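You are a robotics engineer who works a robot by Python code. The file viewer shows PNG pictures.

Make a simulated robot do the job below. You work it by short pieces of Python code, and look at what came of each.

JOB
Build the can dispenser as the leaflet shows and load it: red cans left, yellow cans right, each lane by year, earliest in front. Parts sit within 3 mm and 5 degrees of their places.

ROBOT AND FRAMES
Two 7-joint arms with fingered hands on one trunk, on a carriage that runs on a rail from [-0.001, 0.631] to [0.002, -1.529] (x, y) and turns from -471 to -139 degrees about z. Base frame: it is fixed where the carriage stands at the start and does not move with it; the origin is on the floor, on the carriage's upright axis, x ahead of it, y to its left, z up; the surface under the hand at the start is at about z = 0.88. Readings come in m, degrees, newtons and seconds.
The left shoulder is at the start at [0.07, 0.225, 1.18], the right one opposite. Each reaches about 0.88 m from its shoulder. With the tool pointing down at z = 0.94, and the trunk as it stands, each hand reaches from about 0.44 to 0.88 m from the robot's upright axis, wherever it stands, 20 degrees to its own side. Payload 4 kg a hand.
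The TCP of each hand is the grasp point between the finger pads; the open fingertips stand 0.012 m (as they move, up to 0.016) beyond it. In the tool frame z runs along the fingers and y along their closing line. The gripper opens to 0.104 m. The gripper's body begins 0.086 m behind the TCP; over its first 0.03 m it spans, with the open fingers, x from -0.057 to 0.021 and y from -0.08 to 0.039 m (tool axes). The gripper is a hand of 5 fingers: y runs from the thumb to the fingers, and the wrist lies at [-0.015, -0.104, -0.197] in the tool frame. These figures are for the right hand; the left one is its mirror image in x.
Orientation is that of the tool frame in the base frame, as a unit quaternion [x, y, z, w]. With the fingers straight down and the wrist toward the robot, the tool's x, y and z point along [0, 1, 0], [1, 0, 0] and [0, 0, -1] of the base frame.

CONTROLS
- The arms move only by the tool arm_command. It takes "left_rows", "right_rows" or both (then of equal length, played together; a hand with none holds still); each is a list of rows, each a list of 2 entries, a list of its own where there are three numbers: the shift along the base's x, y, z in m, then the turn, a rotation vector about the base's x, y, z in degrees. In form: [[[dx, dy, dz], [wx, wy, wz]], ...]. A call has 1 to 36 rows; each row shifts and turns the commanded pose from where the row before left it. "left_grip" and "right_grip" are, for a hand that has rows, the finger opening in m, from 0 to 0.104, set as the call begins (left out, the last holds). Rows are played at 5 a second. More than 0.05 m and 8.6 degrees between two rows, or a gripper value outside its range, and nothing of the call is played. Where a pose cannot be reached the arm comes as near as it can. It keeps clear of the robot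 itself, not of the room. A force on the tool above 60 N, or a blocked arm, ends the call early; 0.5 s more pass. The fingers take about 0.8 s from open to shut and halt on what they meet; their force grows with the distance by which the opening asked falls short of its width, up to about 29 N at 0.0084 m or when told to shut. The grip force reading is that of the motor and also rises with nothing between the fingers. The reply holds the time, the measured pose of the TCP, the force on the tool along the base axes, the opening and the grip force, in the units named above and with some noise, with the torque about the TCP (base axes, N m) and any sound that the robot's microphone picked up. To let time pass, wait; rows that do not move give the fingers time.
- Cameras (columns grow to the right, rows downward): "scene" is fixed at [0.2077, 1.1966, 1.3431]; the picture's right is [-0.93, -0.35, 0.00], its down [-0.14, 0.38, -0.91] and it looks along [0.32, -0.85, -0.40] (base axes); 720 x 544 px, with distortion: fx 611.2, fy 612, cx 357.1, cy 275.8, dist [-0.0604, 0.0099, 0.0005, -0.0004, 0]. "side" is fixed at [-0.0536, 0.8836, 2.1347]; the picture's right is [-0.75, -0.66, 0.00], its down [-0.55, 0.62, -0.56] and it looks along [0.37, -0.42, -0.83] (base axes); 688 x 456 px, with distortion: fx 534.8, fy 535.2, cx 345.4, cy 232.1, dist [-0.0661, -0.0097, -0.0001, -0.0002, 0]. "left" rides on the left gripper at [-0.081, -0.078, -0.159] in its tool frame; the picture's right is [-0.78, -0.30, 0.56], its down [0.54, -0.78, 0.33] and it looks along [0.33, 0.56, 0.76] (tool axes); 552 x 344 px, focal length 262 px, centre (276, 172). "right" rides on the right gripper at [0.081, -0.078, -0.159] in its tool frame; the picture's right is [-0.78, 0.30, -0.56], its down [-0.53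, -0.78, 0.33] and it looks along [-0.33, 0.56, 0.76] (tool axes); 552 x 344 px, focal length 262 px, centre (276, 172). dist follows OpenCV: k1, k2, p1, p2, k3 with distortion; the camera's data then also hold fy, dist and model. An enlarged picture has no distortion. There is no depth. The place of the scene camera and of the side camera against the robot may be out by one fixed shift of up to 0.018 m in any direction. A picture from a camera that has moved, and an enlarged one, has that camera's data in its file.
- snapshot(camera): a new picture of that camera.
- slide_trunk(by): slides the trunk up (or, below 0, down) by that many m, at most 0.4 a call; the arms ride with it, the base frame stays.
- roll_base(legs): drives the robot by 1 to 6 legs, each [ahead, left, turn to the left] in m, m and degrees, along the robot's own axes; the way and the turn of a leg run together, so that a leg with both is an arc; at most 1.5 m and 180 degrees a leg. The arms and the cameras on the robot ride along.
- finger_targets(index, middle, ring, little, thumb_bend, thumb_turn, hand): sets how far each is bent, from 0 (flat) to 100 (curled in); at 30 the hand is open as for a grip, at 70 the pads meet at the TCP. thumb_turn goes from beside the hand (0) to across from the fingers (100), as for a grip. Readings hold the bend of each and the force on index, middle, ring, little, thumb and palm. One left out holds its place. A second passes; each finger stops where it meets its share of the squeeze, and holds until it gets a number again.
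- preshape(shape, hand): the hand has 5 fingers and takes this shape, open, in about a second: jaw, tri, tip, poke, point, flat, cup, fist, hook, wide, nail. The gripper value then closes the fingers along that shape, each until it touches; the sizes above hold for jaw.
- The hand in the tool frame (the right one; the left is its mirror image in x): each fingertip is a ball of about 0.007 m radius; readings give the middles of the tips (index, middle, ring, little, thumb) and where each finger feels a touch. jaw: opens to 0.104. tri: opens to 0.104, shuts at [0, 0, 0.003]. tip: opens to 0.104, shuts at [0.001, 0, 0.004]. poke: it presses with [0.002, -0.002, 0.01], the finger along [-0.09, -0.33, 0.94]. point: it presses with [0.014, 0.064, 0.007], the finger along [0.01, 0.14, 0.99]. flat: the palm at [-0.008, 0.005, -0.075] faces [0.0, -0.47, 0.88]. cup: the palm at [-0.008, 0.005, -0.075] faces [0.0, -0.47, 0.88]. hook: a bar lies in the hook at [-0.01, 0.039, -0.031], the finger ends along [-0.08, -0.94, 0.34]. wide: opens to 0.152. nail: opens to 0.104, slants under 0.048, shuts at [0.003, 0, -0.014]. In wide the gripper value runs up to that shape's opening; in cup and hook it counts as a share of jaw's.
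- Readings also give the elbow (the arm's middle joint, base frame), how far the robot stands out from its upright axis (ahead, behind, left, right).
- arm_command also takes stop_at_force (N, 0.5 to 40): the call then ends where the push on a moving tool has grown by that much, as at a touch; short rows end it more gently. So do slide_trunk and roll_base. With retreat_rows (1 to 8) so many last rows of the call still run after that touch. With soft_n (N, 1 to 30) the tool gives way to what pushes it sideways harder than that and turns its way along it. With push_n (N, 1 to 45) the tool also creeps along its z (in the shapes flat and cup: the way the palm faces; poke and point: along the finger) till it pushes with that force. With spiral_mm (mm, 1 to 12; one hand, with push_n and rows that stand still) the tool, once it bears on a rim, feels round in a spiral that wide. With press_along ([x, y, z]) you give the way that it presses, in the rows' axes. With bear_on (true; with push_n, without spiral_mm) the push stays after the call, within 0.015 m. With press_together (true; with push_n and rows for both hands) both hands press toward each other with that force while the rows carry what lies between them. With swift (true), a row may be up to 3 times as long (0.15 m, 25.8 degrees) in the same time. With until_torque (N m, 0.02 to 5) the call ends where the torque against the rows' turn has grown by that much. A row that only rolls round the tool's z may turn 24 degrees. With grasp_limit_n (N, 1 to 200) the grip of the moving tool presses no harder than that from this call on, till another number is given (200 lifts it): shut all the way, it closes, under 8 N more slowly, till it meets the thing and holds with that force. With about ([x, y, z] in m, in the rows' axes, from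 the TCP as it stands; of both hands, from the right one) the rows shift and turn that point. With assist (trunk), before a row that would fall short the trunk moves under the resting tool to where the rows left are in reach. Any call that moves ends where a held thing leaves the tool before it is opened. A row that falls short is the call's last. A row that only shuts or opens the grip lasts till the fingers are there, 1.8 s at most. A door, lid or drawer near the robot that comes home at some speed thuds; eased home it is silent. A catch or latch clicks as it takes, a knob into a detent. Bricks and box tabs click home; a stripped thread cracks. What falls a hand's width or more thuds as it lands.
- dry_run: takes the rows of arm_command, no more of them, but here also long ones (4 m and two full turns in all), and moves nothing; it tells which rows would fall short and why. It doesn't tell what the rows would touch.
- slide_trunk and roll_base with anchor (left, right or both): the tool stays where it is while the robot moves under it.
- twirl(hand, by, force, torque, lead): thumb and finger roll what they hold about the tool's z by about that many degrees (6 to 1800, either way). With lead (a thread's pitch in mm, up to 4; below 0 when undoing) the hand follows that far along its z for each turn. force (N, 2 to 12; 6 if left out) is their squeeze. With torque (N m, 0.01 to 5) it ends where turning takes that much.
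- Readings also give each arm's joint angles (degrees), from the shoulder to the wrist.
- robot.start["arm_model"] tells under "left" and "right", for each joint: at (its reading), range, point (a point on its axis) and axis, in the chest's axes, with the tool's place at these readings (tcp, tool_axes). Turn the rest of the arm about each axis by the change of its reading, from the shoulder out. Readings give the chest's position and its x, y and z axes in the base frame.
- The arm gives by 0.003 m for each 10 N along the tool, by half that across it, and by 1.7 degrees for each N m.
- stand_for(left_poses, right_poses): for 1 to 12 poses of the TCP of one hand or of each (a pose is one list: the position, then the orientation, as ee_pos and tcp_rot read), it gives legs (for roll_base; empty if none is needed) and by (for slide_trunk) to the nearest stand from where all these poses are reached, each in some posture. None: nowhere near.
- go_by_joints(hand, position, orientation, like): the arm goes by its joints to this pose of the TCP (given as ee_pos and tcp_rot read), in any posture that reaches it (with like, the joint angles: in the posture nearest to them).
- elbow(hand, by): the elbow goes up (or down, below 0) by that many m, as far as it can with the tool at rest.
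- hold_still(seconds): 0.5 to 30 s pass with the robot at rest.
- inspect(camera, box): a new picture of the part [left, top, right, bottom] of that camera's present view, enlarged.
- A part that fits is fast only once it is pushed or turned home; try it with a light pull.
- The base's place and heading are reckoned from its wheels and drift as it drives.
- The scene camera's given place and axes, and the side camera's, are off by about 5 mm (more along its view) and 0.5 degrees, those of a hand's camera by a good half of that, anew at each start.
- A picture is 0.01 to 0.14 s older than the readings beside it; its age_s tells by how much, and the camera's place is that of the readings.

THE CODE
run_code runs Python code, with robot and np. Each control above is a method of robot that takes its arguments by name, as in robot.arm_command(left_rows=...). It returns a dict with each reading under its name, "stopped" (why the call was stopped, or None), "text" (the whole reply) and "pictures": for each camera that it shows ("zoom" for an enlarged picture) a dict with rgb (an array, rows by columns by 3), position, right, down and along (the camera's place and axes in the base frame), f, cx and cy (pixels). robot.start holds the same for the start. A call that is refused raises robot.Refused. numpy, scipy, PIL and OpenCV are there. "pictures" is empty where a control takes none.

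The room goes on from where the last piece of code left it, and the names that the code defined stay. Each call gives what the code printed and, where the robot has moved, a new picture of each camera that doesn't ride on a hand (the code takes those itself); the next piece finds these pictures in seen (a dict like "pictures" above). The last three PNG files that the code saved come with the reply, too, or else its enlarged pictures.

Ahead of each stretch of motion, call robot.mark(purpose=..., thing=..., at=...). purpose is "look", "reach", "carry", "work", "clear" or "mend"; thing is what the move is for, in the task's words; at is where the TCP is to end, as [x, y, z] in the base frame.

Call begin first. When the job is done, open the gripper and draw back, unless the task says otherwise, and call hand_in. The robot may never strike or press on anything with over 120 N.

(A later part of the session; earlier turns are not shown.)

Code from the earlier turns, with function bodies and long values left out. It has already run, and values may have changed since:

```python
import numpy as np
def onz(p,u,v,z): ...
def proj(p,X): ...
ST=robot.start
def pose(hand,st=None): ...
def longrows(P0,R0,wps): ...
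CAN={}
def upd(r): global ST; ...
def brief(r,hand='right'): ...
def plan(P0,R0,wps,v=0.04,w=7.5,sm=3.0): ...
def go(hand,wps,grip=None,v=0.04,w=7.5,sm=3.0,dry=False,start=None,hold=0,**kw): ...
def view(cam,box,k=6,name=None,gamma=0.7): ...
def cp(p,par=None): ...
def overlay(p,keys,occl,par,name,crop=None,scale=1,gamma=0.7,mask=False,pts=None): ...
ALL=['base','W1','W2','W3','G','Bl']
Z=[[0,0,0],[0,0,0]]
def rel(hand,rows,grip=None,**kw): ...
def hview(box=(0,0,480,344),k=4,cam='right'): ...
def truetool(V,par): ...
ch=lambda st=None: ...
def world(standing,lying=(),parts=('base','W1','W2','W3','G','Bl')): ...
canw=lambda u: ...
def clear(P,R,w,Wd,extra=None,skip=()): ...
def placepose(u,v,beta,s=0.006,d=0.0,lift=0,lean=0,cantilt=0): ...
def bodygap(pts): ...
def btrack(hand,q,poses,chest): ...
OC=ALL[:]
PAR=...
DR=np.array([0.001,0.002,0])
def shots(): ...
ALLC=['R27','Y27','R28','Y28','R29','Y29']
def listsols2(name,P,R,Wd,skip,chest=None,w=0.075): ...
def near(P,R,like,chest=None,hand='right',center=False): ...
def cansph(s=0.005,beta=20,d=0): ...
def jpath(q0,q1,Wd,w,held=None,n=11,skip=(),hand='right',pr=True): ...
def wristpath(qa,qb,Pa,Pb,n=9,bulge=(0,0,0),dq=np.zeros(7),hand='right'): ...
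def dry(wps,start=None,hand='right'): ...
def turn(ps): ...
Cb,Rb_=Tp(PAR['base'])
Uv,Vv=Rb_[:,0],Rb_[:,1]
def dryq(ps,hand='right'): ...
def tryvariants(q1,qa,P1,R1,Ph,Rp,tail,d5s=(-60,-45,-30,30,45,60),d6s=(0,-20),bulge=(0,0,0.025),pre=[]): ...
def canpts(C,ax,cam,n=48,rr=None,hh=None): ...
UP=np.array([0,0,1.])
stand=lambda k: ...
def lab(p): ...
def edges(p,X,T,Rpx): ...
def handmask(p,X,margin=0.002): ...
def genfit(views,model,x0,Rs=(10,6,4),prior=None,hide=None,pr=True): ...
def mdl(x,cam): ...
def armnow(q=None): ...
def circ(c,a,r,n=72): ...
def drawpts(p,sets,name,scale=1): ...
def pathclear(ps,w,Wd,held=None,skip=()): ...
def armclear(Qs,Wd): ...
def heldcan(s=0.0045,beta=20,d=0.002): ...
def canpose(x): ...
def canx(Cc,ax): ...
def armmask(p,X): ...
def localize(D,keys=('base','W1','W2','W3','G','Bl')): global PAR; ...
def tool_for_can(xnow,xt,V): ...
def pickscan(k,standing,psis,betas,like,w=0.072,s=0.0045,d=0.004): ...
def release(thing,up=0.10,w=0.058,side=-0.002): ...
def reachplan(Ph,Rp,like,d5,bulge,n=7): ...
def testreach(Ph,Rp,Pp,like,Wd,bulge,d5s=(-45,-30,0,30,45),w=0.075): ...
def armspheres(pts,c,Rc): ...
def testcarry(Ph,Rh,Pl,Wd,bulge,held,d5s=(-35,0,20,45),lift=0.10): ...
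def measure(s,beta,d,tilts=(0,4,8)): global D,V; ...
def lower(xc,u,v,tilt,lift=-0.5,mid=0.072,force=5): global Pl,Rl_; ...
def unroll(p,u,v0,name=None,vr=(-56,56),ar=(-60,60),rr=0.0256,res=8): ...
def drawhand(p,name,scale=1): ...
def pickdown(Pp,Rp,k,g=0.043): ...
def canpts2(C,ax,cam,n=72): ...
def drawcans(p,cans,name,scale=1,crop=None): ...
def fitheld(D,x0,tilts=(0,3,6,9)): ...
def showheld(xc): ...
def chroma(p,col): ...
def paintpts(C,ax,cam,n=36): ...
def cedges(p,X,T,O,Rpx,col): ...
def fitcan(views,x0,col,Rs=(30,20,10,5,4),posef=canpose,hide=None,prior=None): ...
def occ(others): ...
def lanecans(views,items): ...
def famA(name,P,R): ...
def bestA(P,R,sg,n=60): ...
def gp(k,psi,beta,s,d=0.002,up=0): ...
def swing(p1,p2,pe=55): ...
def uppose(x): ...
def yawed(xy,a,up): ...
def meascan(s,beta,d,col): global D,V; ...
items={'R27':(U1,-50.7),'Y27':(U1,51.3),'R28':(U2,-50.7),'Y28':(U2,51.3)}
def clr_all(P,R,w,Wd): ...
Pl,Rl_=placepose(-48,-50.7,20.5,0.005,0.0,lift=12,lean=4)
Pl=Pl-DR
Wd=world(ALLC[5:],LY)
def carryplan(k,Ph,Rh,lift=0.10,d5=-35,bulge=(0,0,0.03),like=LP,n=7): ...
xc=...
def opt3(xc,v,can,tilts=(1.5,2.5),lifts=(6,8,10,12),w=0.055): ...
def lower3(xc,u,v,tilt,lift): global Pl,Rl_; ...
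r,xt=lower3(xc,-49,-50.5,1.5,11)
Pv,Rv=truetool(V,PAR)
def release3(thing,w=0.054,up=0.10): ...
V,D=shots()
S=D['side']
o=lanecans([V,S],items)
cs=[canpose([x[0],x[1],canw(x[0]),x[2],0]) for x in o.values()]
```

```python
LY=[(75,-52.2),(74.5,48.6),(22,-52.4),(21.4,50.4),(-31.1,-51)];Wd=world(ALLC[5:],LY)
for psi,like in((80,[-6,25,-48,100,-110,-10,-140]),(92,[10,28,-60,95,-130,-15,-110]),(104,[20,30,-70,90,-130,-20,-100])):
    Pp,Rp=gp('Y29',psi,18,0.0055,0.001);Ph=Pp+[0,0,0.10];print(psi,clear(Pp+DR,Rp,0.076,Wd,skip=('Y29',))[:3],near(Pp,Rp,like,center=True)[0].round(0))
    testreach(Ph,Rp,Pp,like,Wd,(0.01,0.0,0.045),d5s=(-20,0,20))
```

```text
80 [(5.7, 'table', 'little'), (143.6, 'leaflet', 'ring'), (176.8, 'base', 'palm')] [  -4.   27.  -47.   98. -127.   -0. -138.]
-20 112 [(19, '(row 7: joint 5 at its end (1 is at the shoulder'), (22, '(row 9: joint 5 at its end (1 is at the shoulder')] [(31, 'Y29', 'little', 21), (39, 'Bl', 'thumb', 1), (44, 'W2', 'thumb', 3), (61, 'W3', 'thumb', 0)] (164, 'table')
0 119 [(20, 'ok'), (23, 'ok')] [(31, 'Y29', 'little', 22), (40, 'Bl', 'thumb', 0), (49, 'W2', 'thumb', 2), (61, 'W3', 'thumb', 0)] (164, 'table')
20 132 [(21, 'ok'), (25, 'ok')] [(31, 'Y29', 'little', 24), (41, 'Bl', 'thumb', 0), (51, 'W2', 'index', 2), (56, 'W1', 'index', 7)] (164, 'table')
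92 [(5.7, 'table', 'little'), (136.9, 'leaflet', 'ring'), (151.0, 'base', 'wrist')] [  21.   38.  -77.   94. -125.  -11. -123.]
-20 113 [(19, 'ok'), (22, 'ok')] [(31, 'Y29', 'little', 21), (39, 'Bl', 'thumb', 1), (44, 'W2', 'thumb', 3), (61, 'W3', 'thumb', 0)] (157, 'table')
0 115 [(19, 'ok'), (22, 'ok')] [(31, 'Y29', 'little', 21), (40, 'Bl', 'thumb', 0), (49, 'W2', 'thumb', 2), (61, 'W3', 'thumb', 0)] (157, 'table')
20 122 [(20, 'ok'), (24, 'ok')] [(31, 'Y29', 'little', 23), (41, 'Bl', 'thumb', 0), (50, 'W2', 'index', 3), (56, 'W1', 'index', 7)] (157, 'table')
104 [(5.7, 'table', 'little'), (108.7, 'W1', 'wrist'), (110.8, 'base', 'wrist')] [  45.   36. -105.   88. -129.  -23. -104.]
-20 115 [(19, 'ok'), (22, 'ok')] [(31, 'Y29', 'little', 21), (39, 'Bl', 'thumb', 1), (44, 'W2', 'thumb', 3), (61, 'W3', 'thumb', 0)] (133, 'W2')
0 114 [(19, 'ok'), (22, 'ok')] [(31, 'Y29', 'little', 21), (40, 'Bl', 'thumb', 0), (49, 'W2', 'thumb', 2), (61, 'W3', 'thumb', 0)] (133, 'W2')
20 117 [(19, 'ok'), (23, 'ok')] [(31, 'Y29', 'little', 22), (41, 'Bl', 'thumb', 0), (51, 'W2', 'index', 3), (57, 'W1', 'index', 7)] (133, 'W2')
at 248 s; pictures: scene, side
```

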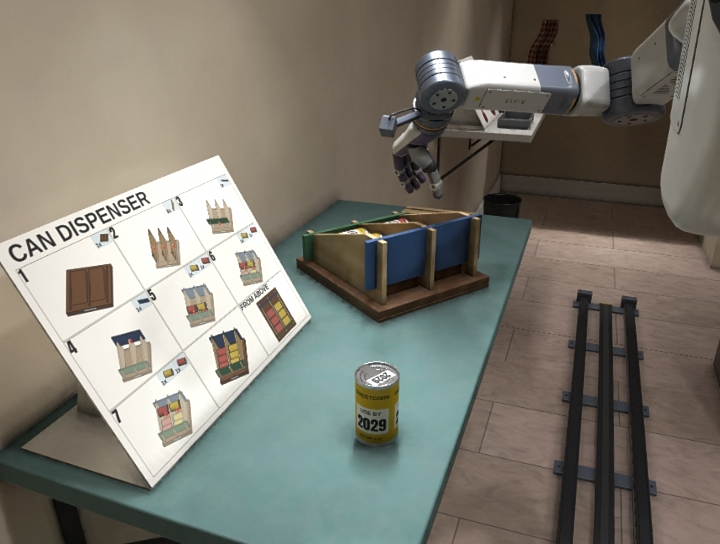

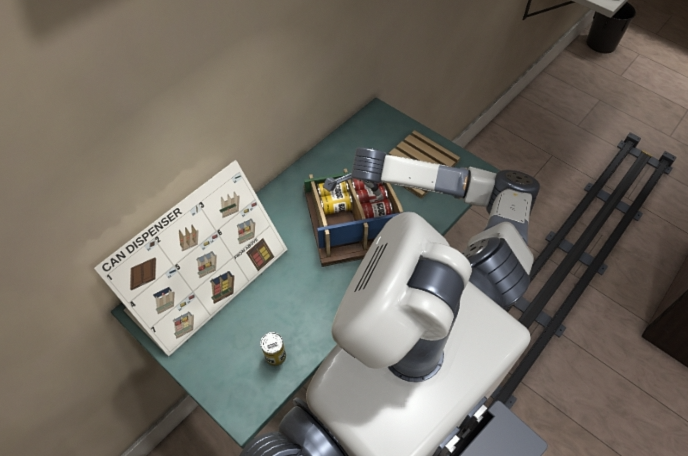

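```python
Pp,Rp=gp('Y29',98,18,0.0055,0.001);f=np.array([np.cos(np.radians(98)),np.sin(np.radians(98)),0]);Ph=Pp+[0,0,0.045]-0.06*f
wps,Qs=reachplan(Ph,Rp,[30,35,-88,92,-128,-18,-112],5,(0.0,0.0,0.075));wps=wps+[(Pp+[0,0,0.008]-0.018*f,Rp,0.017),(Pp,Rp,0.008)]
ps=plan(*pose('right'),wps,0.04,7.0,3.0);pc=pathclear(ps,0.076,Wd,skip=('table',));t=dryq(ps);print(len(ps),pc,t,armclear(Qs,Wd))
if t=='ok' and pc[0][0]>7 and pc[1][0]>25:
    robot.mark(purpose='reach',thing='yellow 2029 can',at=[float(x) for x in Pp])
    r=go('right',wps,grip=0.076,w=7.0,hold=1);dP=pose('right')[0]-Pp;print(dP.round(4))
    V=hview();PAR['v_'+V['id']][:3]=DR*1000;C=view('scene',[310,310,470,470],5)
    xs2=fitcan([V,C],CAN['Y29']*1000,'Y',Rs=(14,8,4),posef=lambda x:(np.r_[x/1000,0.9232],UP))
    drawcans(V,[stand('Y29')],'a.png',0.5);drawcans(C,[stand('Y29')],'b.png')
```

```text
26 [(10, 'Y29', 'thumb', 24), (41, 'Bl', 'thumb', 0), (53, 'W2', 'thumb', 1), (60, 'W1', 'little', 11)] ok (97, 'W2')
stop: None t 254.4 P [0.3944 0.6266 0.9277] phi 7.81 z [-0.1282  0.9411 -0.3129] F [-0.4, 0.3, 0.3] M [-0.01, -0.03, -0.06] w 0.0767 gf 0.1 ff [0.7, 0.0, 0.1, 0.0, 0.0, 0.0] q [39.3, 37.9, -99.0, 91.7, -115.0, -20.4, -121.6] chest [-0.0015, 0.6261, 1.3822]
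[-0.0007  0.0002  0.0005]
fit [397.5 629. ] [('right', 1), ('scene', 0)] med 0.0
at 254 s; pictures: scene, side, a.png, b.png
```

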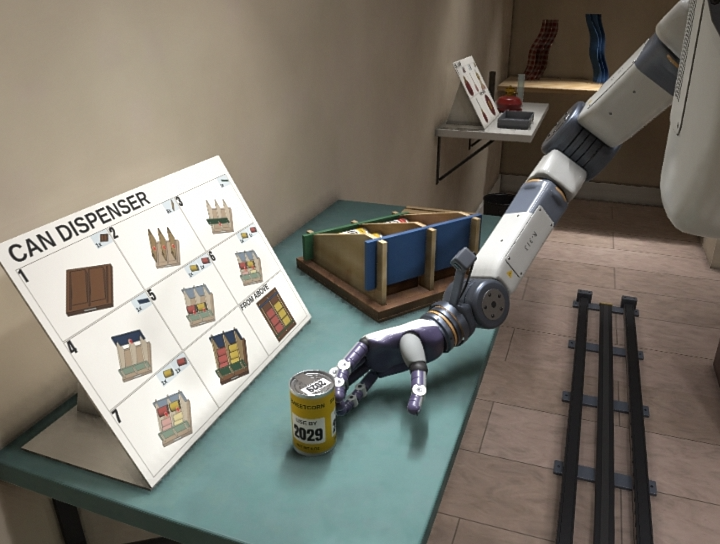

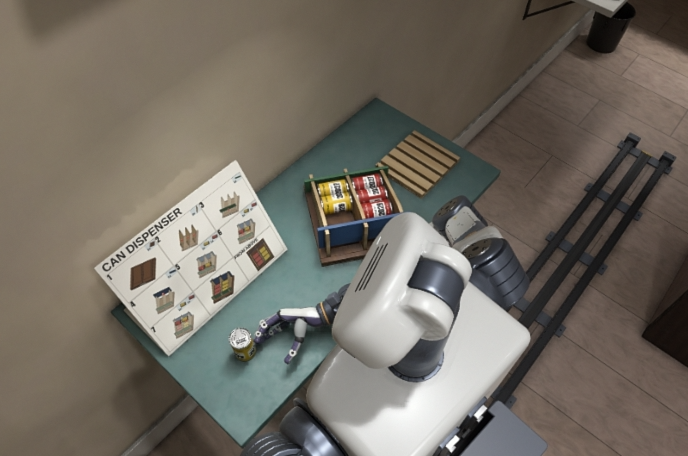

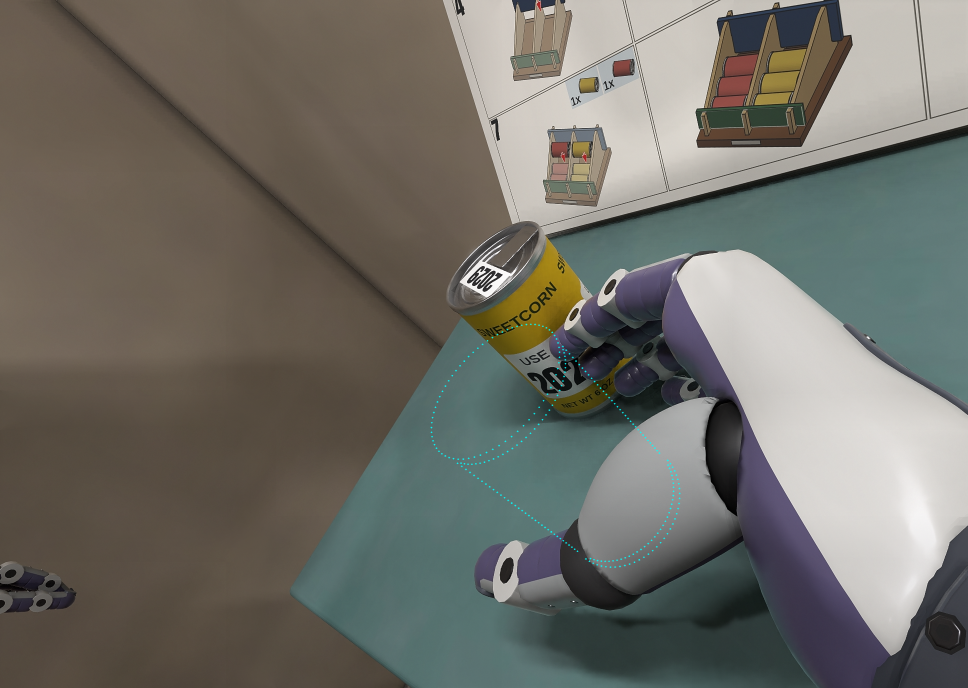

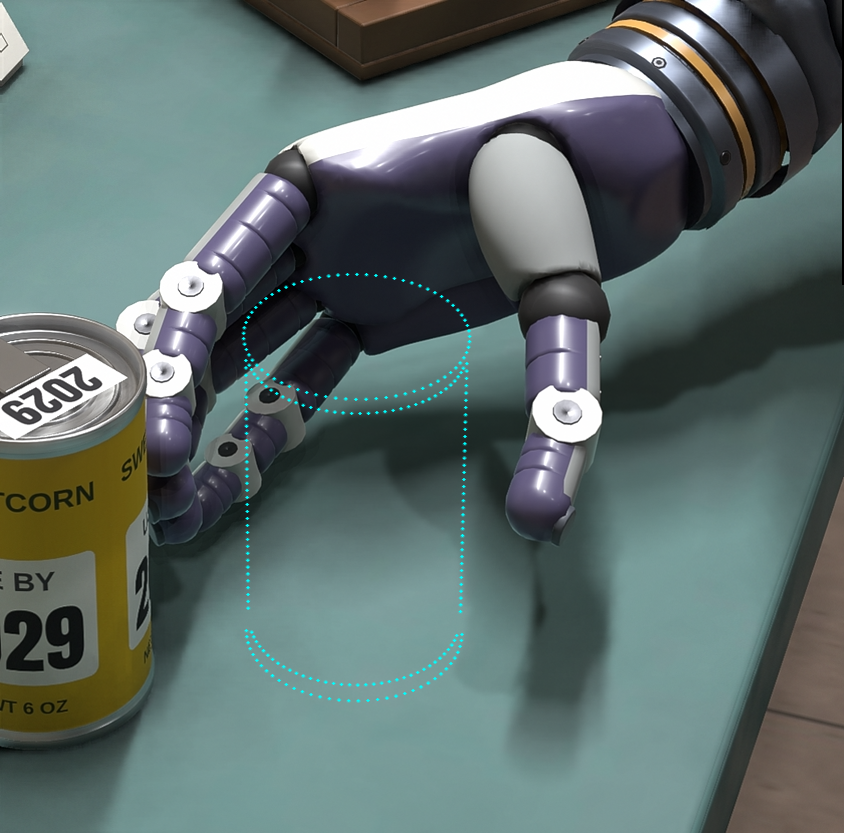

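```python
print([l for l in r['text'].split('\n') if not l.startswith('left_')][:4],[l for l in r['text'].split('\n') if 'sound' in l.lower() or 'short' in l.lower()])
C=view('scene',[260,330,400,480],6);S2=view('side',[210,310,310,380],6)
o0=onz(cp(C),proj(cp(C),[[0.445,0.665,0.9645]])[0],0.9645) if False else None
best=None
for x0_,y0_ in((447,665),(440,675),(452,660)):
    xu=fitcan([V,C,S2],[x0_,y0_,923,0,0],'Y',Rs=(50,30,14,8,4),posef=uppose)
drawcans(V,[uppose(xu)],'a.png',0.5);drawcans(C,[uppose(xu)],'b.png');drawcans(S2,[uppose(xu)],'c.png',1.5)
```

```text
['clock: 254.4', 'right_ee_pos: [0.3944, 0.6266, 0.9277]', 'right_tcp_rot: [0.532, 0.611, 0.386, -0.441]', 'right_contact_force: [-0.4, 0.3, 0.3]'] []
fit [459.7 670.1 923.2  -0.3   0.6] [('right', 100), ('scene', 126), ('side', 101)] med 0.47
fit [459.7 670.1 923.2  -0.3   0.6] [('right', 99), ('scene', 126), ('side', 101)] med 0.49
fit [459.7 670.1 923.2  -0.3   0.6] [('right', 100), ('scene', 126), ('side', 101)] med 0.48
at 254 s; pictures: a.png, b.png, c.png
```

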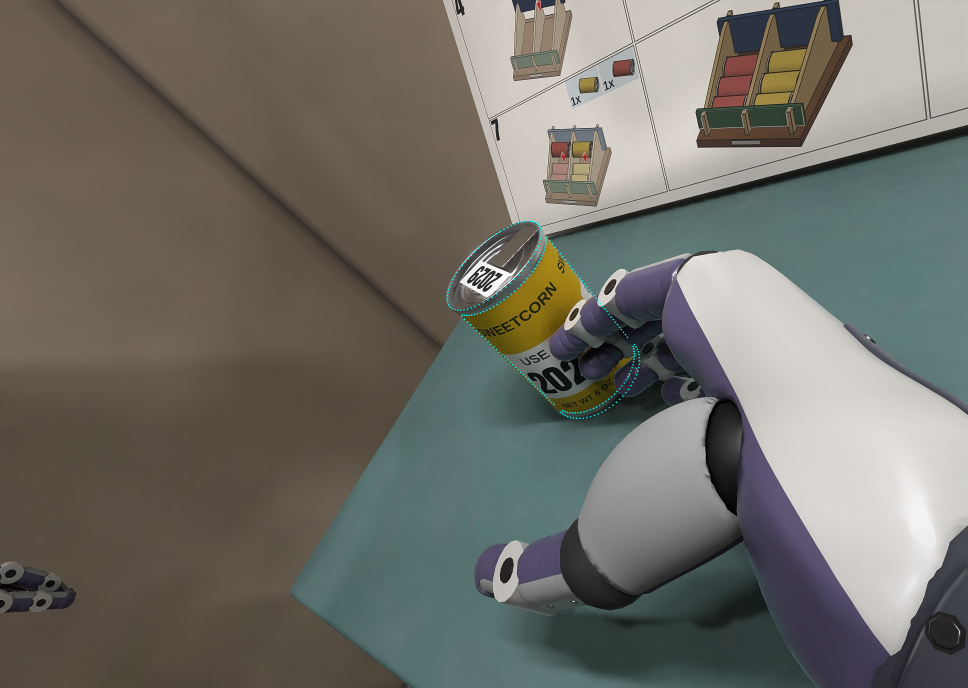

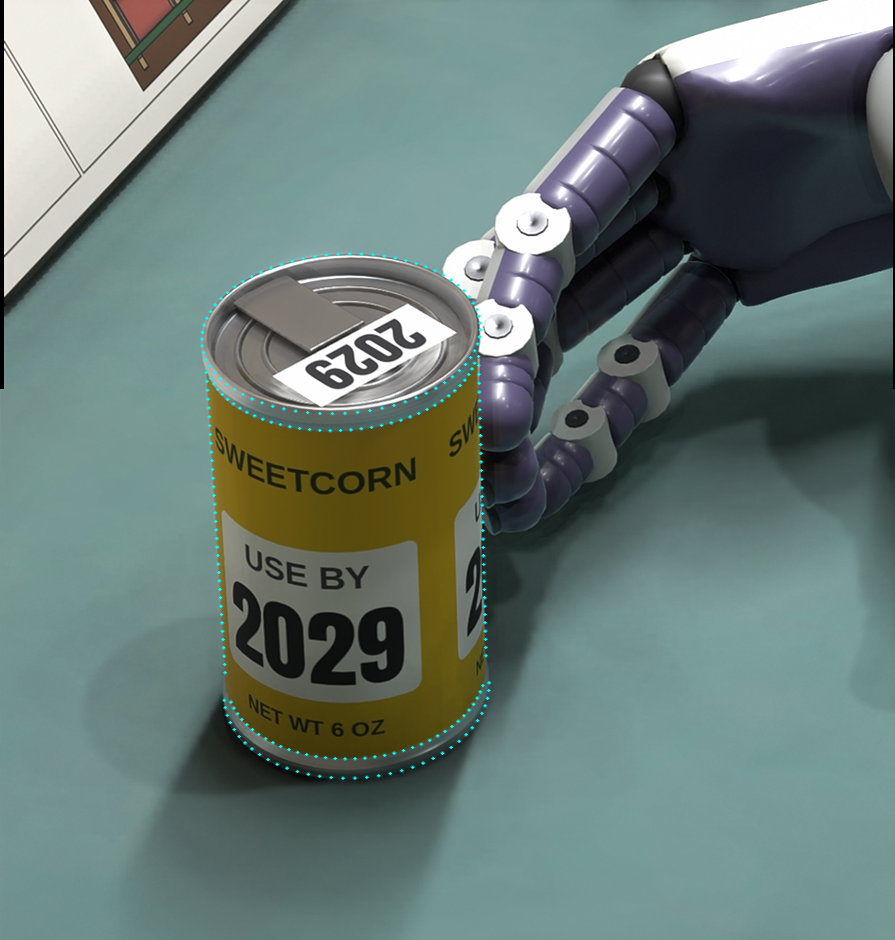

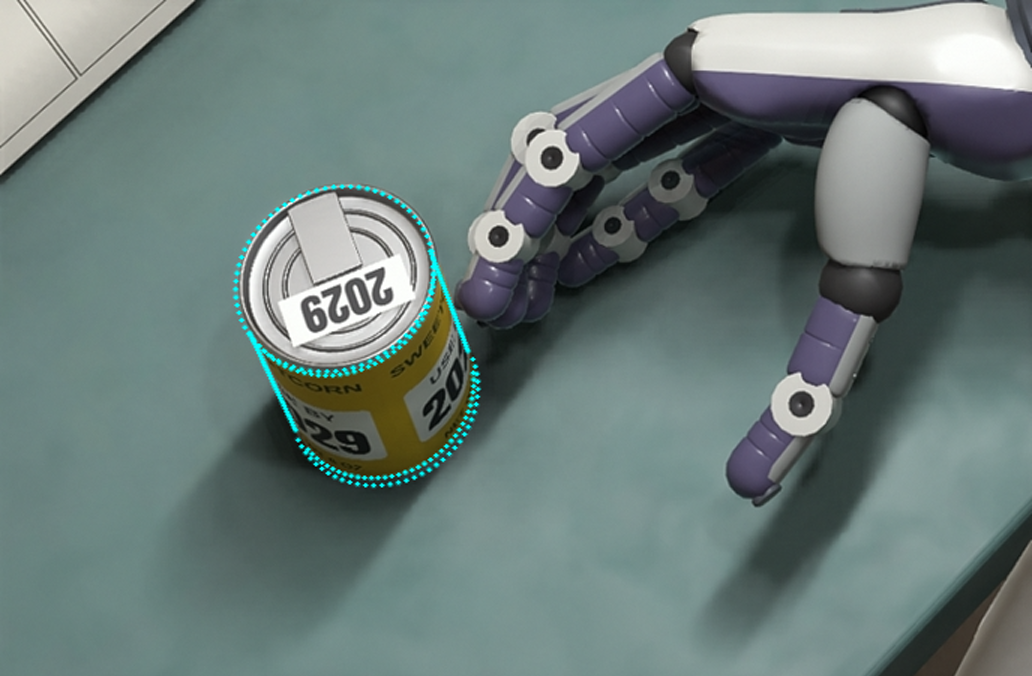

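```python
print('\n'.join(l for l in r['text'].split('\n') if not l.startswith('left_')))
for P,R in ps[10:]: print(P.round(3),'z',R[:,2].round(2))
print(Qs.round(0))
```

```text
clock: 254.4
right_ee_pos: [0.3944, 0.6266, 0.9277]
right_tcp_rot: [0.532, 0.611, 0.386, -0.441]
right_contact_force: [-0.4, 0.3, 0.3]
right_moment: [-0.01, -0.03, -0.06]
right_gripper_width: 0.0767
right_grasp_force: 0.1
right_shape: jaw
right_bend: [41.0, 41.0, 41.0, 42.0, 41.0, 99.0]
right_finger forces: [0.7, 0.0, 0.1, 0.0, 0.0, 0.0]
right_fingertips: [[0.0073, 0.0446, 0.0037], [-0.0113, 0.0451, 0.0035], [-0.0266, 0.0444, 0.0], [-0.0418, 0.0457, -0.013], [0.0006, -0.0452, 0.0027]]
right_touch: [[0.01, 0.049, 0.0111], -, -, -, -]
right_joint angles: [39.3, 37.9, -99.0, 91.7, -115.0, -20.4, -121.6]
right_elbow: [0.2083, 0.1889, 1.1636]
right joints allow a turn about the tool's z of: [360.0, -120.0]
trunk travel left (down, up): [-0.879, 0.061]
robot x, y, heading: [-0.0004, 0.6299, -4.8]
stands out: [0.473, 0.27, 0.565, 2.377]
chest position: [-0.0015, 0.6261, 1.3822]
chest axes: [[0.9961, -0.0879, 0.0001], [0.0879, 0.9961, 0.0002], [-0.0001, -0.0001, 1.0]]
[0.433 0.376 1.083] z [ 0.05  0.37 -0.93]
[0.429 0.4   1.076] z [ 0.03  0.47 -0.88]
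[0.426 0.424 1.067] z [ 0.    0.57 -0.82]
[0.422 0.448 1.056] z [-0.03  0.66 -0.75]
[0.418 0.472 1.043] z [-0.05  0.74 -0.67]
[0.414 0.497 1.026] z [-0.08  0.81 -0.58]
[0.41  0.523 1.007] z [-0.1   0.87 -0.48]
[0.406 0.548 0.987] z [-0.12  0.91 -0.39]
[0.403 0.569 0.97 ] z [-0.13  0.93 -0.33]
[0.401 0.585 0.957] z [-0.13  0.94 -0.31]
[0.399 0.597 0.946] z [-0.13  0.94 -0.31]
[0.398 0.607 0.938] z [-0.13  0.94 -0.31]
[0.397 0.616 0.932] z [-0.13  0.94 -0.31]
[0.396 0.622 0.929] z [-0.13  0.94 -0.31]
[0.395 0.625 0.928] z [-0.13  0.94 -0.31]
[0.395 0.626 0.927] z [-0.13  0.94 -0.31]
[[  33.   58.  -41.  108. -154.   96. -124.]
 [  38.   71.  -51.  123. -146.   76. -124.]
 [  45.   77.  -61.  129. -140.   57. -123.]
 [  49.   78.  -71.  129. -134.   38. -121.]
 [  50.   73.  -81.  124. -130.   18. -118.]
 [  48.   63.  -90.  114. -127.   -1. -113.]
 [  45.   48. -100.   99. -125.  -20. -108.]]
at 254 s; pictures: none, as the robot has not moved
```

```python
Cs=view('scene',[290,150,510,315],6);Ss=view('side',[295,150,430,272],6)
o=lanecans([Ss],items);overlay(Cs,ALL,OC,PAR,'c.png',scale=0.8)
CAN['Y29']=np.array([0.4597,0.6703]);Wd=world(['Y29'],LY)
P1,R1=pose('right');Pp,Rp=gp('Y29',97,18,0.0055,0.001);f=np.array([np.cos(np.radians(97)),np.sin(np.radians(97)),0]);up=np.array([0,0,0.005])
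back=Pp-0.054*f+up
wps=[(P1-0.021*f+up,R1,0.008),(back,Rp,0.016),(Pp-0.015*f+up*0.5,Rp,0.012),(Pp,Rp,0.007)]
ps=plan(P1,R1,wps,0.015,5,1.5);t=dryq(ps);cl=[round(clear(P+DR,R,0.077,Wd,skip=('table',))[0][0]) for P,R in ps];print(len(ps),t,cl)
T=btrack('right',np.array(ST['right_joint angles'],float),ps,ch());print(T[-1][0].round(0))
if t=='ok' and min(cl[1:])>=6:
    robot.mark(purpose='mend',thing='yellow 2029 can, pushed aside by the fingers: go round it for the grip',at=[float(x) for x in Pp])
    r=go('right',wps,v=0.015,w=5,sm=1.5,hold=1);dP=pose('right')[0]-Pp;print(dP.round(4))
    V=hview();PAR['v_'+V['id']][:3]=DR*1000;C=view('scene',[250,310,410,480],5)
    xs2=fitcan([V,C],CAN['Y29']*1000,'Y',Rs=(14,8,4),posef=lambda x:(np.r_[x/1000,0.9232],UP))
    drawcans(V,[stand('Y29')],'a.png',0.5);drawcans(C,[stand('Y29')],'b.png')
```

```text
R27 fit [ 77.2 -52.6   0.2] [('side', 85)] med 0.07
Y27 fit [77.  47.9 -0.9] [('side', 86)] med 0.55
R28 fit [ 23.4 -52.5   0.5] [('side', 56)] med 0.21
Y28 fit [23.  50.2  0.1] [('side', 90)] med 0.49
R29 fit [-30.7 -51.2  -0. ] [('side', 66)] med 0.05
14 ok [5, 11, 17, 17, 15, 18, 24, 28, 23, 17, 13, 12, 11, 10]
[  44.   28.  -99.   81. -116.  -19. -114.]
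stop: None t 257.6 P [0.4595 0.67   0.9256] phi 6.97 z [-0.1151  0.9429 -0.3125] F [-0.5, 0.2, 0.2] M [0.01, -0.01, 0.01] w 0.0767 gf 0.1 ff [0.0, 0.0, 0.1, 0.1, 0.0, 0.0] q [43.5, 27.7, -98.2, 80.7, -116.1, -18.3, -114.8] chest [-0.0014, 0.6261, 1.3822]
[ 0.0009  0.0007 -0.0016]
fit [460.  669.8] [('right', 66), ('scene', 124)] med 0.52
at 258 s; pictures: scene, side, c.png, a.png, b.png
```

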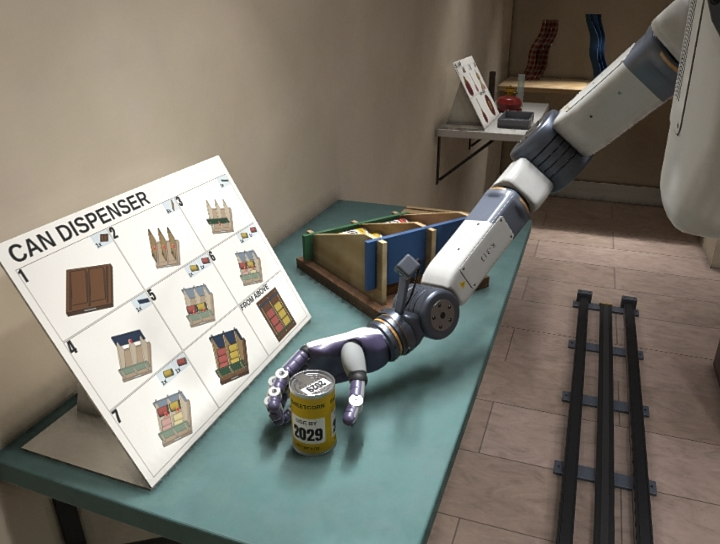

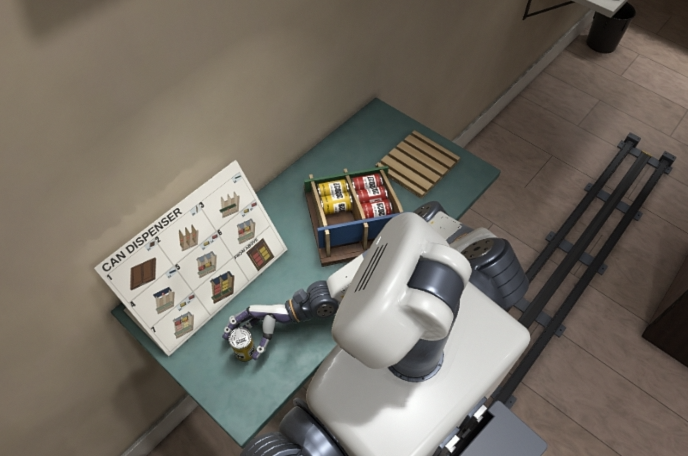

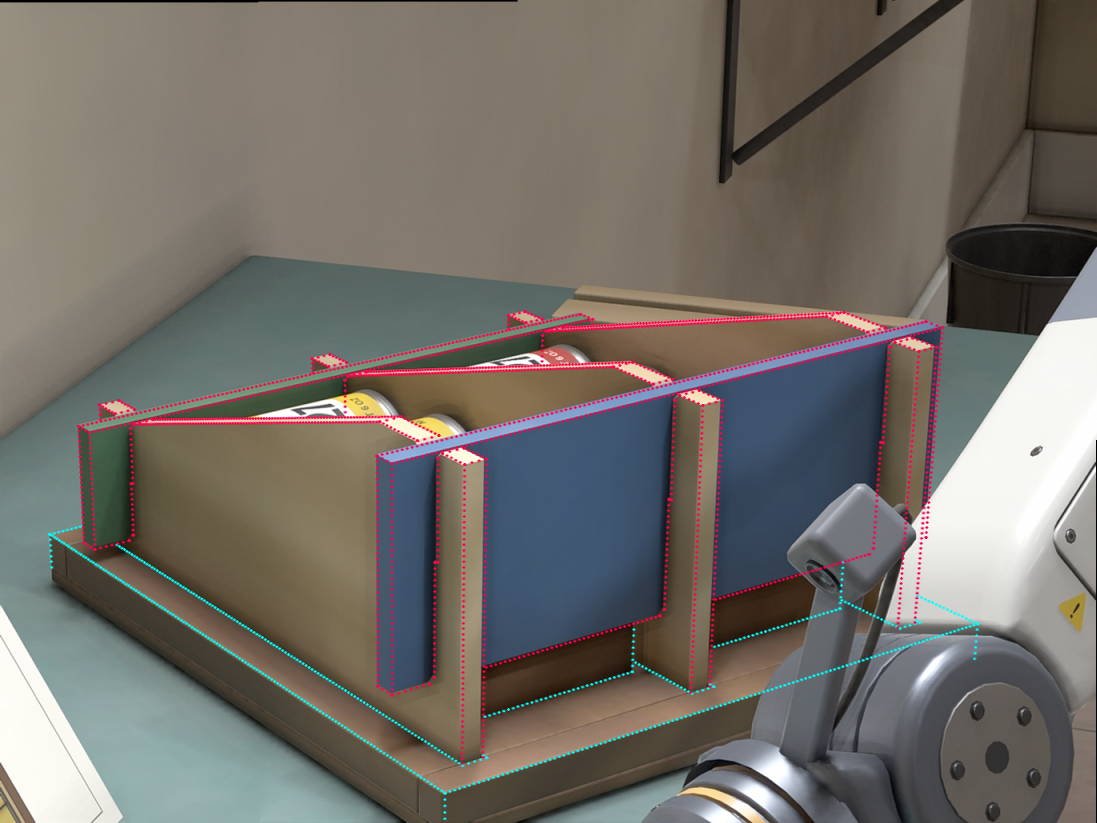

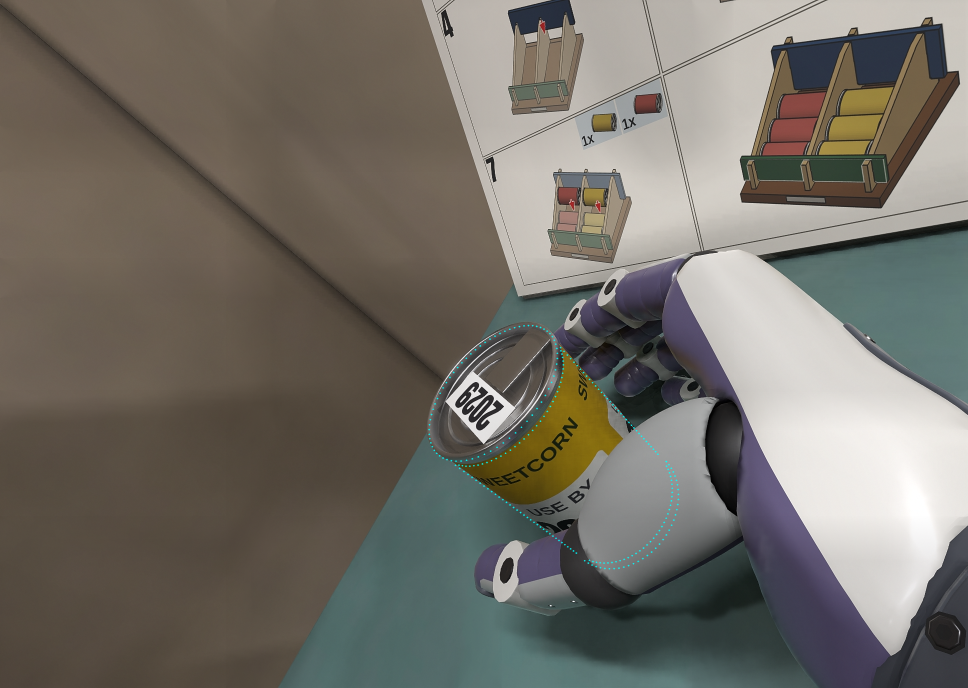

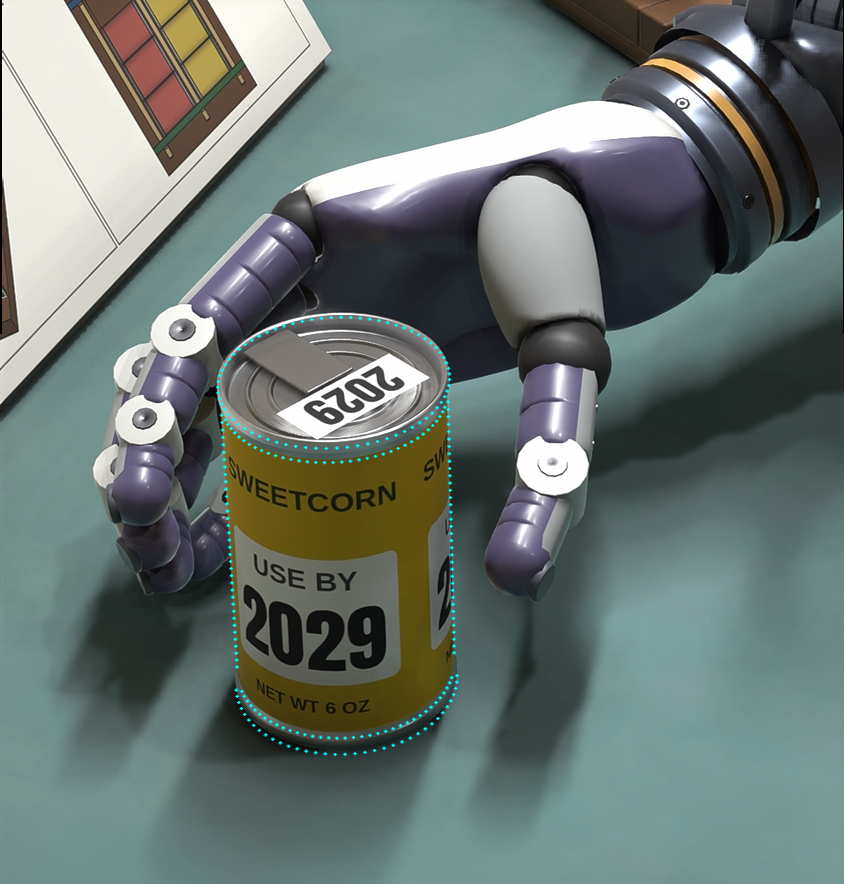

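```python
r=rel('right',[Z,Z],grip=0.040);print(np.array(ST['right_fingertips']).round(4))
Pl,Rl_=placepose(-48,51.3,20.5,0.003,0.001,lift=12,lean=4);Pl=Pl-DR;Ph=Pl+[0,0,0.094]+0.006*Uv;Wd=world([],LY)
testcarry(Ph,Rl_,Pl,Wd,(0.0,0.04,0.075),cansph(0.003,24,0.001),d5s=(-20,-10,0,10,20,30),lift=0.09)
wps,Qs=carryplan(None,Ph,Rl_,lift=0.09,d5=8,bulge=(0.0,0.04,0.075));print(Qs.round(0));print(np.array([w_[0] for w_ in wps]).round(3))
```

```text
stop: None t 259.3 P [0.4596 0.67   0.9257] phi 7.06 z [-0.1156  0.9424 -0.3138] F [0.3, 0.9, 0.1] M [0.02, -0.04, 0.0] w 0.0424 gf 8.5 ff [6.8, 5.3, 1.6, 0.0, 13.4, 0.1] q [43.5, 27.7, -98.2, 80.7, -116.2, -18.3, -114.9] chest [-0.0014, 0.6263, 1.3822]
[[ 0.0063  0.0285  0.0049]
 [-0.0108  0.03    0.0043]
 [-0.0277  0.0305  0.0001]
 [-0.043   0.0253 -0.0126]
 [ 0.0012 -0.032   0.003 ]]
-20 108 [(22, 'ok'), (25, 'ok')] [(20, 'W2', 'held', 20), (23, 'W1', 'held', 19), (30, 'Bl', 'held', 15), (58, 'can4', 'held', 20)] (127, 'W1')
-10 109 [(22, 'ok'), (25, 'ok')] [(20, 'W2', 'held', 20), (23, 'W1', 'held', 19), (31, 'Bl', 'held', 15), (58, 'can4', 'held', 20)] (127, 'W1')
0 111 [(22, 'ok'), (25, 'ok')] [(20, 'W2', 'held', 20), (23, 'W1', 'held', 19), (32, 'Bl', 'held', 15), (58, 'can4', 'held', 20)] (127, 'W1')
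10 114 [(22, 'ok'), (26, 'ok')] [(20, 'W2', 'held', 21), (23, 'W1', 'held', 20), (32, 'Bl', 'held', 16), (58, 'can4', 'held', 21)] (127, 'W1')
20 118 [(23, 'ok'), (26, 'ok')] [(20, 'W2', 'held', 21), (23, 'W1', 'held', 19), (32, 'Bl', 'held', 16), (58, 'can4', 'held', 21)] (127, 'W1')
30 121 [(24, 'ok'), (27, 'ok')] [(20, 'W2', 'held', 22), (23, 'W1', 'held', 20), (32, 'Bl', 'held', 17), (58, 'can4', 'held', 22)] (127, 'W1')
[[  32.   33.  -72.   98. -111.    5. -131.]
 [  49.   42.  -78.  106. -109.   18. -129.]
 [  65.   48.  -85.  111. -110.   32. -126.]
 [  78.   52.  -92.  115. -112.   45. -120.]
 [  86.   54.  -98.  115. -117.   58. -113.]
 [  90.   53. -105.  111. -123.   72. -105.]
 [  89.   48. -112.  100. -130.   85.  -94.]]
[[0.46  0.67  0.946]
 [0.46  0.67  1.016]
 [0.47  0.622 1.063]
 [0.479 0.564 1.094]
 [0.489 0.498 1.107]
 [0.499 0.423 1.105]
 [0.509 0.339 1.085]
 [0.519 0.246 1.049]]
at 259 s; pictures: scene, side
```

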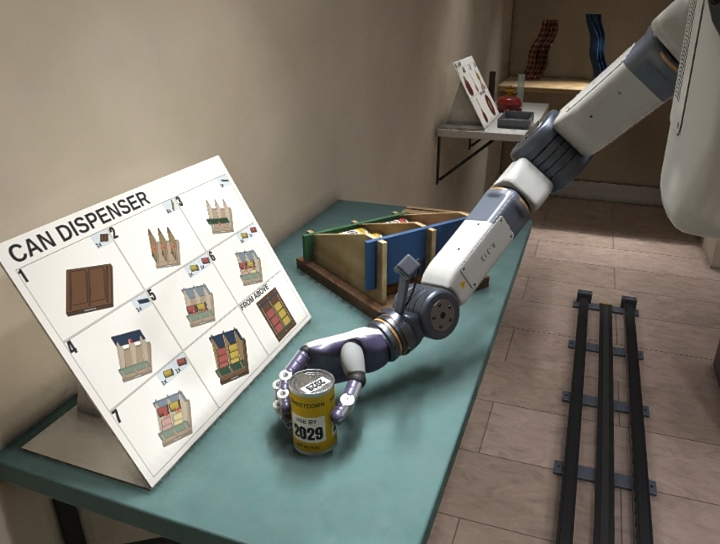

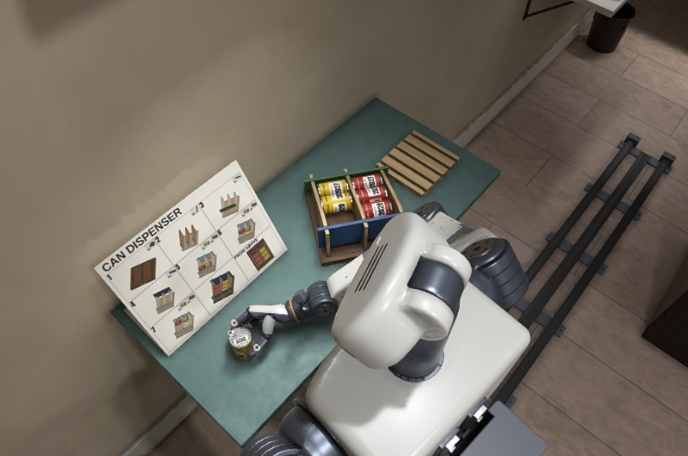

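```python
ps=plan(*pose('right'),wps,0.033,6.2,3.0);P1,R1=pose('right');rows=longrows(P1,R1,ps)
k=next(i for i,(P,R) in enumerate(ps) if P[1]<0.46);print(len(ps),k,ps[k][0].round(3),dryq(ps+[(Pl,Rl_)]))
robot.mark(purpose='carry',thing='yellow 2029 can to the right lane',at=[float(x) for x in Pl])
r=upd(robot.arm_command(right_rows=rows[:k+1]));brief(r,'right')
e=np.linalg.norm(pose('right')[0]-ps[k][0]);q=ST['right_joint angles'];print('err',round(e,4))
if r['stopped'] is None and e<0.008 and q[5]>20 and dryq(ps[k+1:]+[(Pl,Rl_)])=='ok':
    r=upd(robot.arm_command(right_rows=longrows(*pose('right'),ps[k+1:])+[[[0,0,0],[0,0,0]]]));brief(r,'right')
    xc=meascan(0.003,18,0.001,'Y');opt3(xc,51.3,'can3',tilts=(2,3),lifts=(10,12,14))
```

```text
26 15 [0.497 0.441 1.105] ok
stop: None t 263.2 P [0.4969 0.4417 1.1064] phi 4.43 z [-0.1774  0.2439 -0.9534] F [-0.2, 0.1, -2.7] M [0.03, 0.01, -0.02] w 0.0428 gf 10.2 ff [6.7, 4.3, 1.2, 0.0, 11.9, 0.0] q [67.7, 53.1, -76.2, 115.2, -118.6, 64.7, -120.1] chest [-0.001, 0.6263, 1.3822]
err 0.0018
stop: None t 265.7 P [0.5193 0.2467 1.0487] phi -35.77 z [-0.2565 -0.2442 -0.9352] F [-0.2, -0.6, -2.3] M [0.0, 0.01, 0.02] w 0.0439 gf 12.7 ff [6.6, 4.5, 1.3, 0.1, 12.2, 0.0] q [69.7, 50.2, -86.4, 100.9, -140.8, 94.2, -103.7] chest [-0.0003, 0.6265, 1.3816]
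right:1403pts med 0.55
v_V94 [-1.59  0.95 -1.43 -0.1  -0.01  0.02] +- [0.13 0.11 0.15 0.03 0.03 0.02]
nominal [-42.   51.8 148.6   0.5  -2.4]
fit [-44.2  49.6 151.6  -1.2   4. ] [('right', 63), ('scene', 107), ('side', 45)] med 0.53
2 10 -51.0 {'can3': -0.3, 'W1': 3.4, 'W2': 8.3, 'Bl': 0.3} held {'can3': 2.8, 'W1': 3.4, 'W2': 8.2, 'Bl': 1.0}
2 12 -50.0 {'can3': 0.3, 'W1': 4.1, 'W2': 8.3, 'Bl': 1.3} held {'can3': 3.1, 'W1': 4.1, 'W2': 8.2, 'Bl': 2.0}
2 14 -49.5 {'can3': 1.3, 'W1': 5.0, 'W2': 8.3, 'Bl': 1.8} held {'can3': 4.1, 'W1': 5.0, 'W2': 8.2, 'Bl': 2.5}
3 10 -51.0 {'can3': -0.3, 'W1': 4.6, 'W2': 8.0, 'Bl': 0.3} held {'can3': 2.7, 'W1': 4.6, 'W2': 7.8, 'Bl': 1.0}
3 12 -50.5 {'can3': 0.6, 'W1': 5.4, 'W2': 8.0, 'Bl': 0.7} held {'can3': 3.5, 'W1': 5.3, 'W2': 7.8, 'Bl': 1.5}
3 14 -49.5 {'can3': 1.3, 'W1': 6.2, 'W2': 7.9, 'Bl': 1.7} held {'can3': 4.0, 'W1': 6.2, 'W2': 7.8, 'Bl': 2.5}
at 266 s; pictures: scene, side, a.png, b.png, c.png
```

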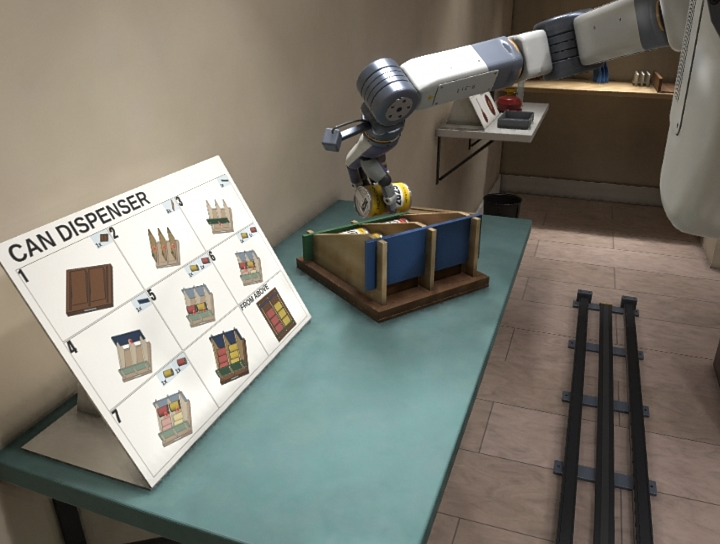

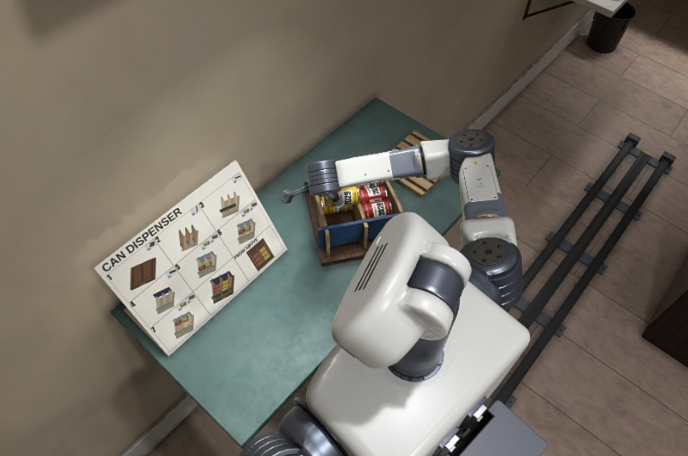

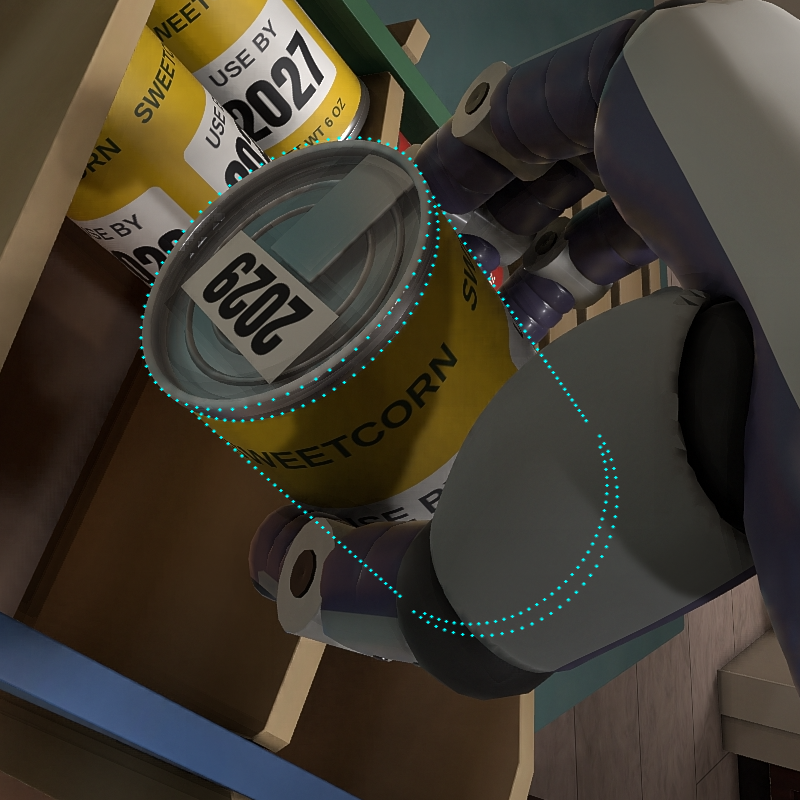

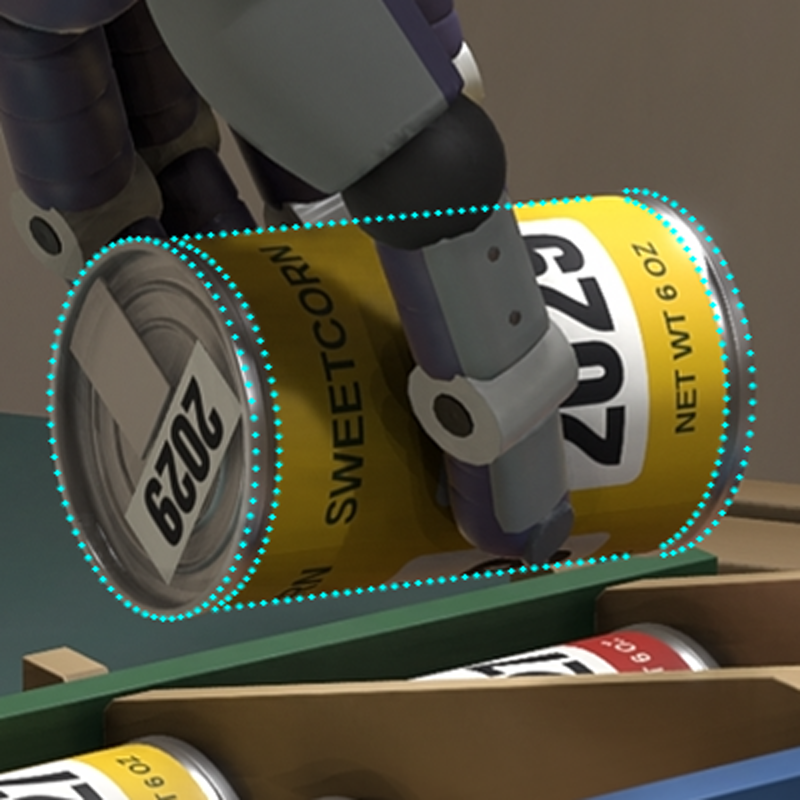

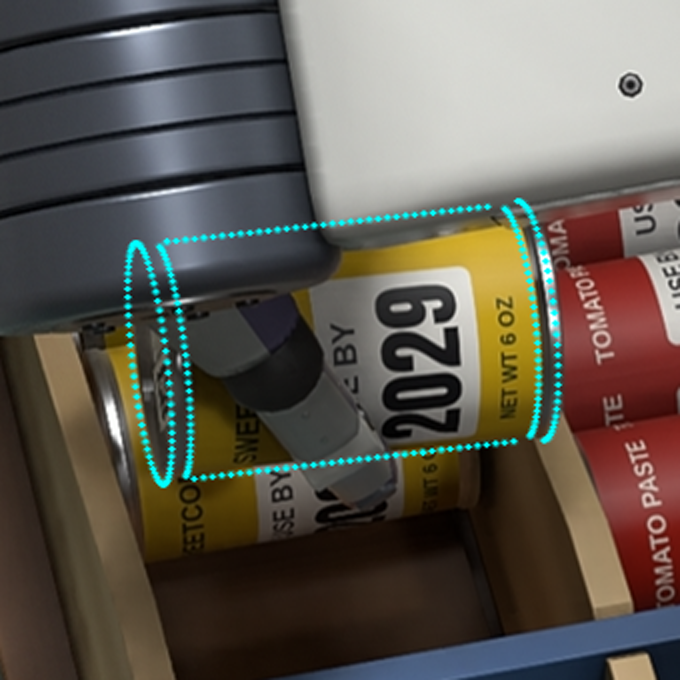

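```python
r,xt=lower3(xc,-48.8,51.5,2.8,13.5)
V,D=shots();localize(D);Pv,Rv=truetool(V,PAR);print({k:round(x,1) for k,x in clr_all(Pv,Rv,0.054,Wd).items()})
drawcans(V,[canpose(xt)],'a.png',0.6);drawcans(D['side'],[canpose(xt)],'b.png');drawcans(D['scene'],[canpose(xt)],'c.png',0.8)
```

```text
ok
stop: None t 270.8 P [0.5157 0.2501 0.9542] phi -34.79 z [-0.2648 -0.2631 -0.9277] F [-1.7, -0.8, 0.9] M [0.05, -0.09, -0.02] w 0.0429 gf 11.4 ff [5.9, 6.4, 1.7, 0.0, 13.8, 0.0] q [62.2, 45.3, -90.9, 92.1, -147.4, 85.7, -99.8] chest [-0.0013, 0.6266, 1.3826]
off u,v,w [-0.3 -1.2  0.7]
right:944pts med 1.09
v_V95 [ 1.48  1.57 -0.78  0.27  0.29 -0.16] +- [0.11 0.09 0.08 0.03 0.03 0.03]
{'can2': 34.1, 'can3': 0.2, 'base': 23.2, 'W1': 5.0, 'W2': 9.0, 'W3': 111.4, 'Bl': 3.5}
at 271 s; pictures: scene, side, a.png, b.png, c.png
```

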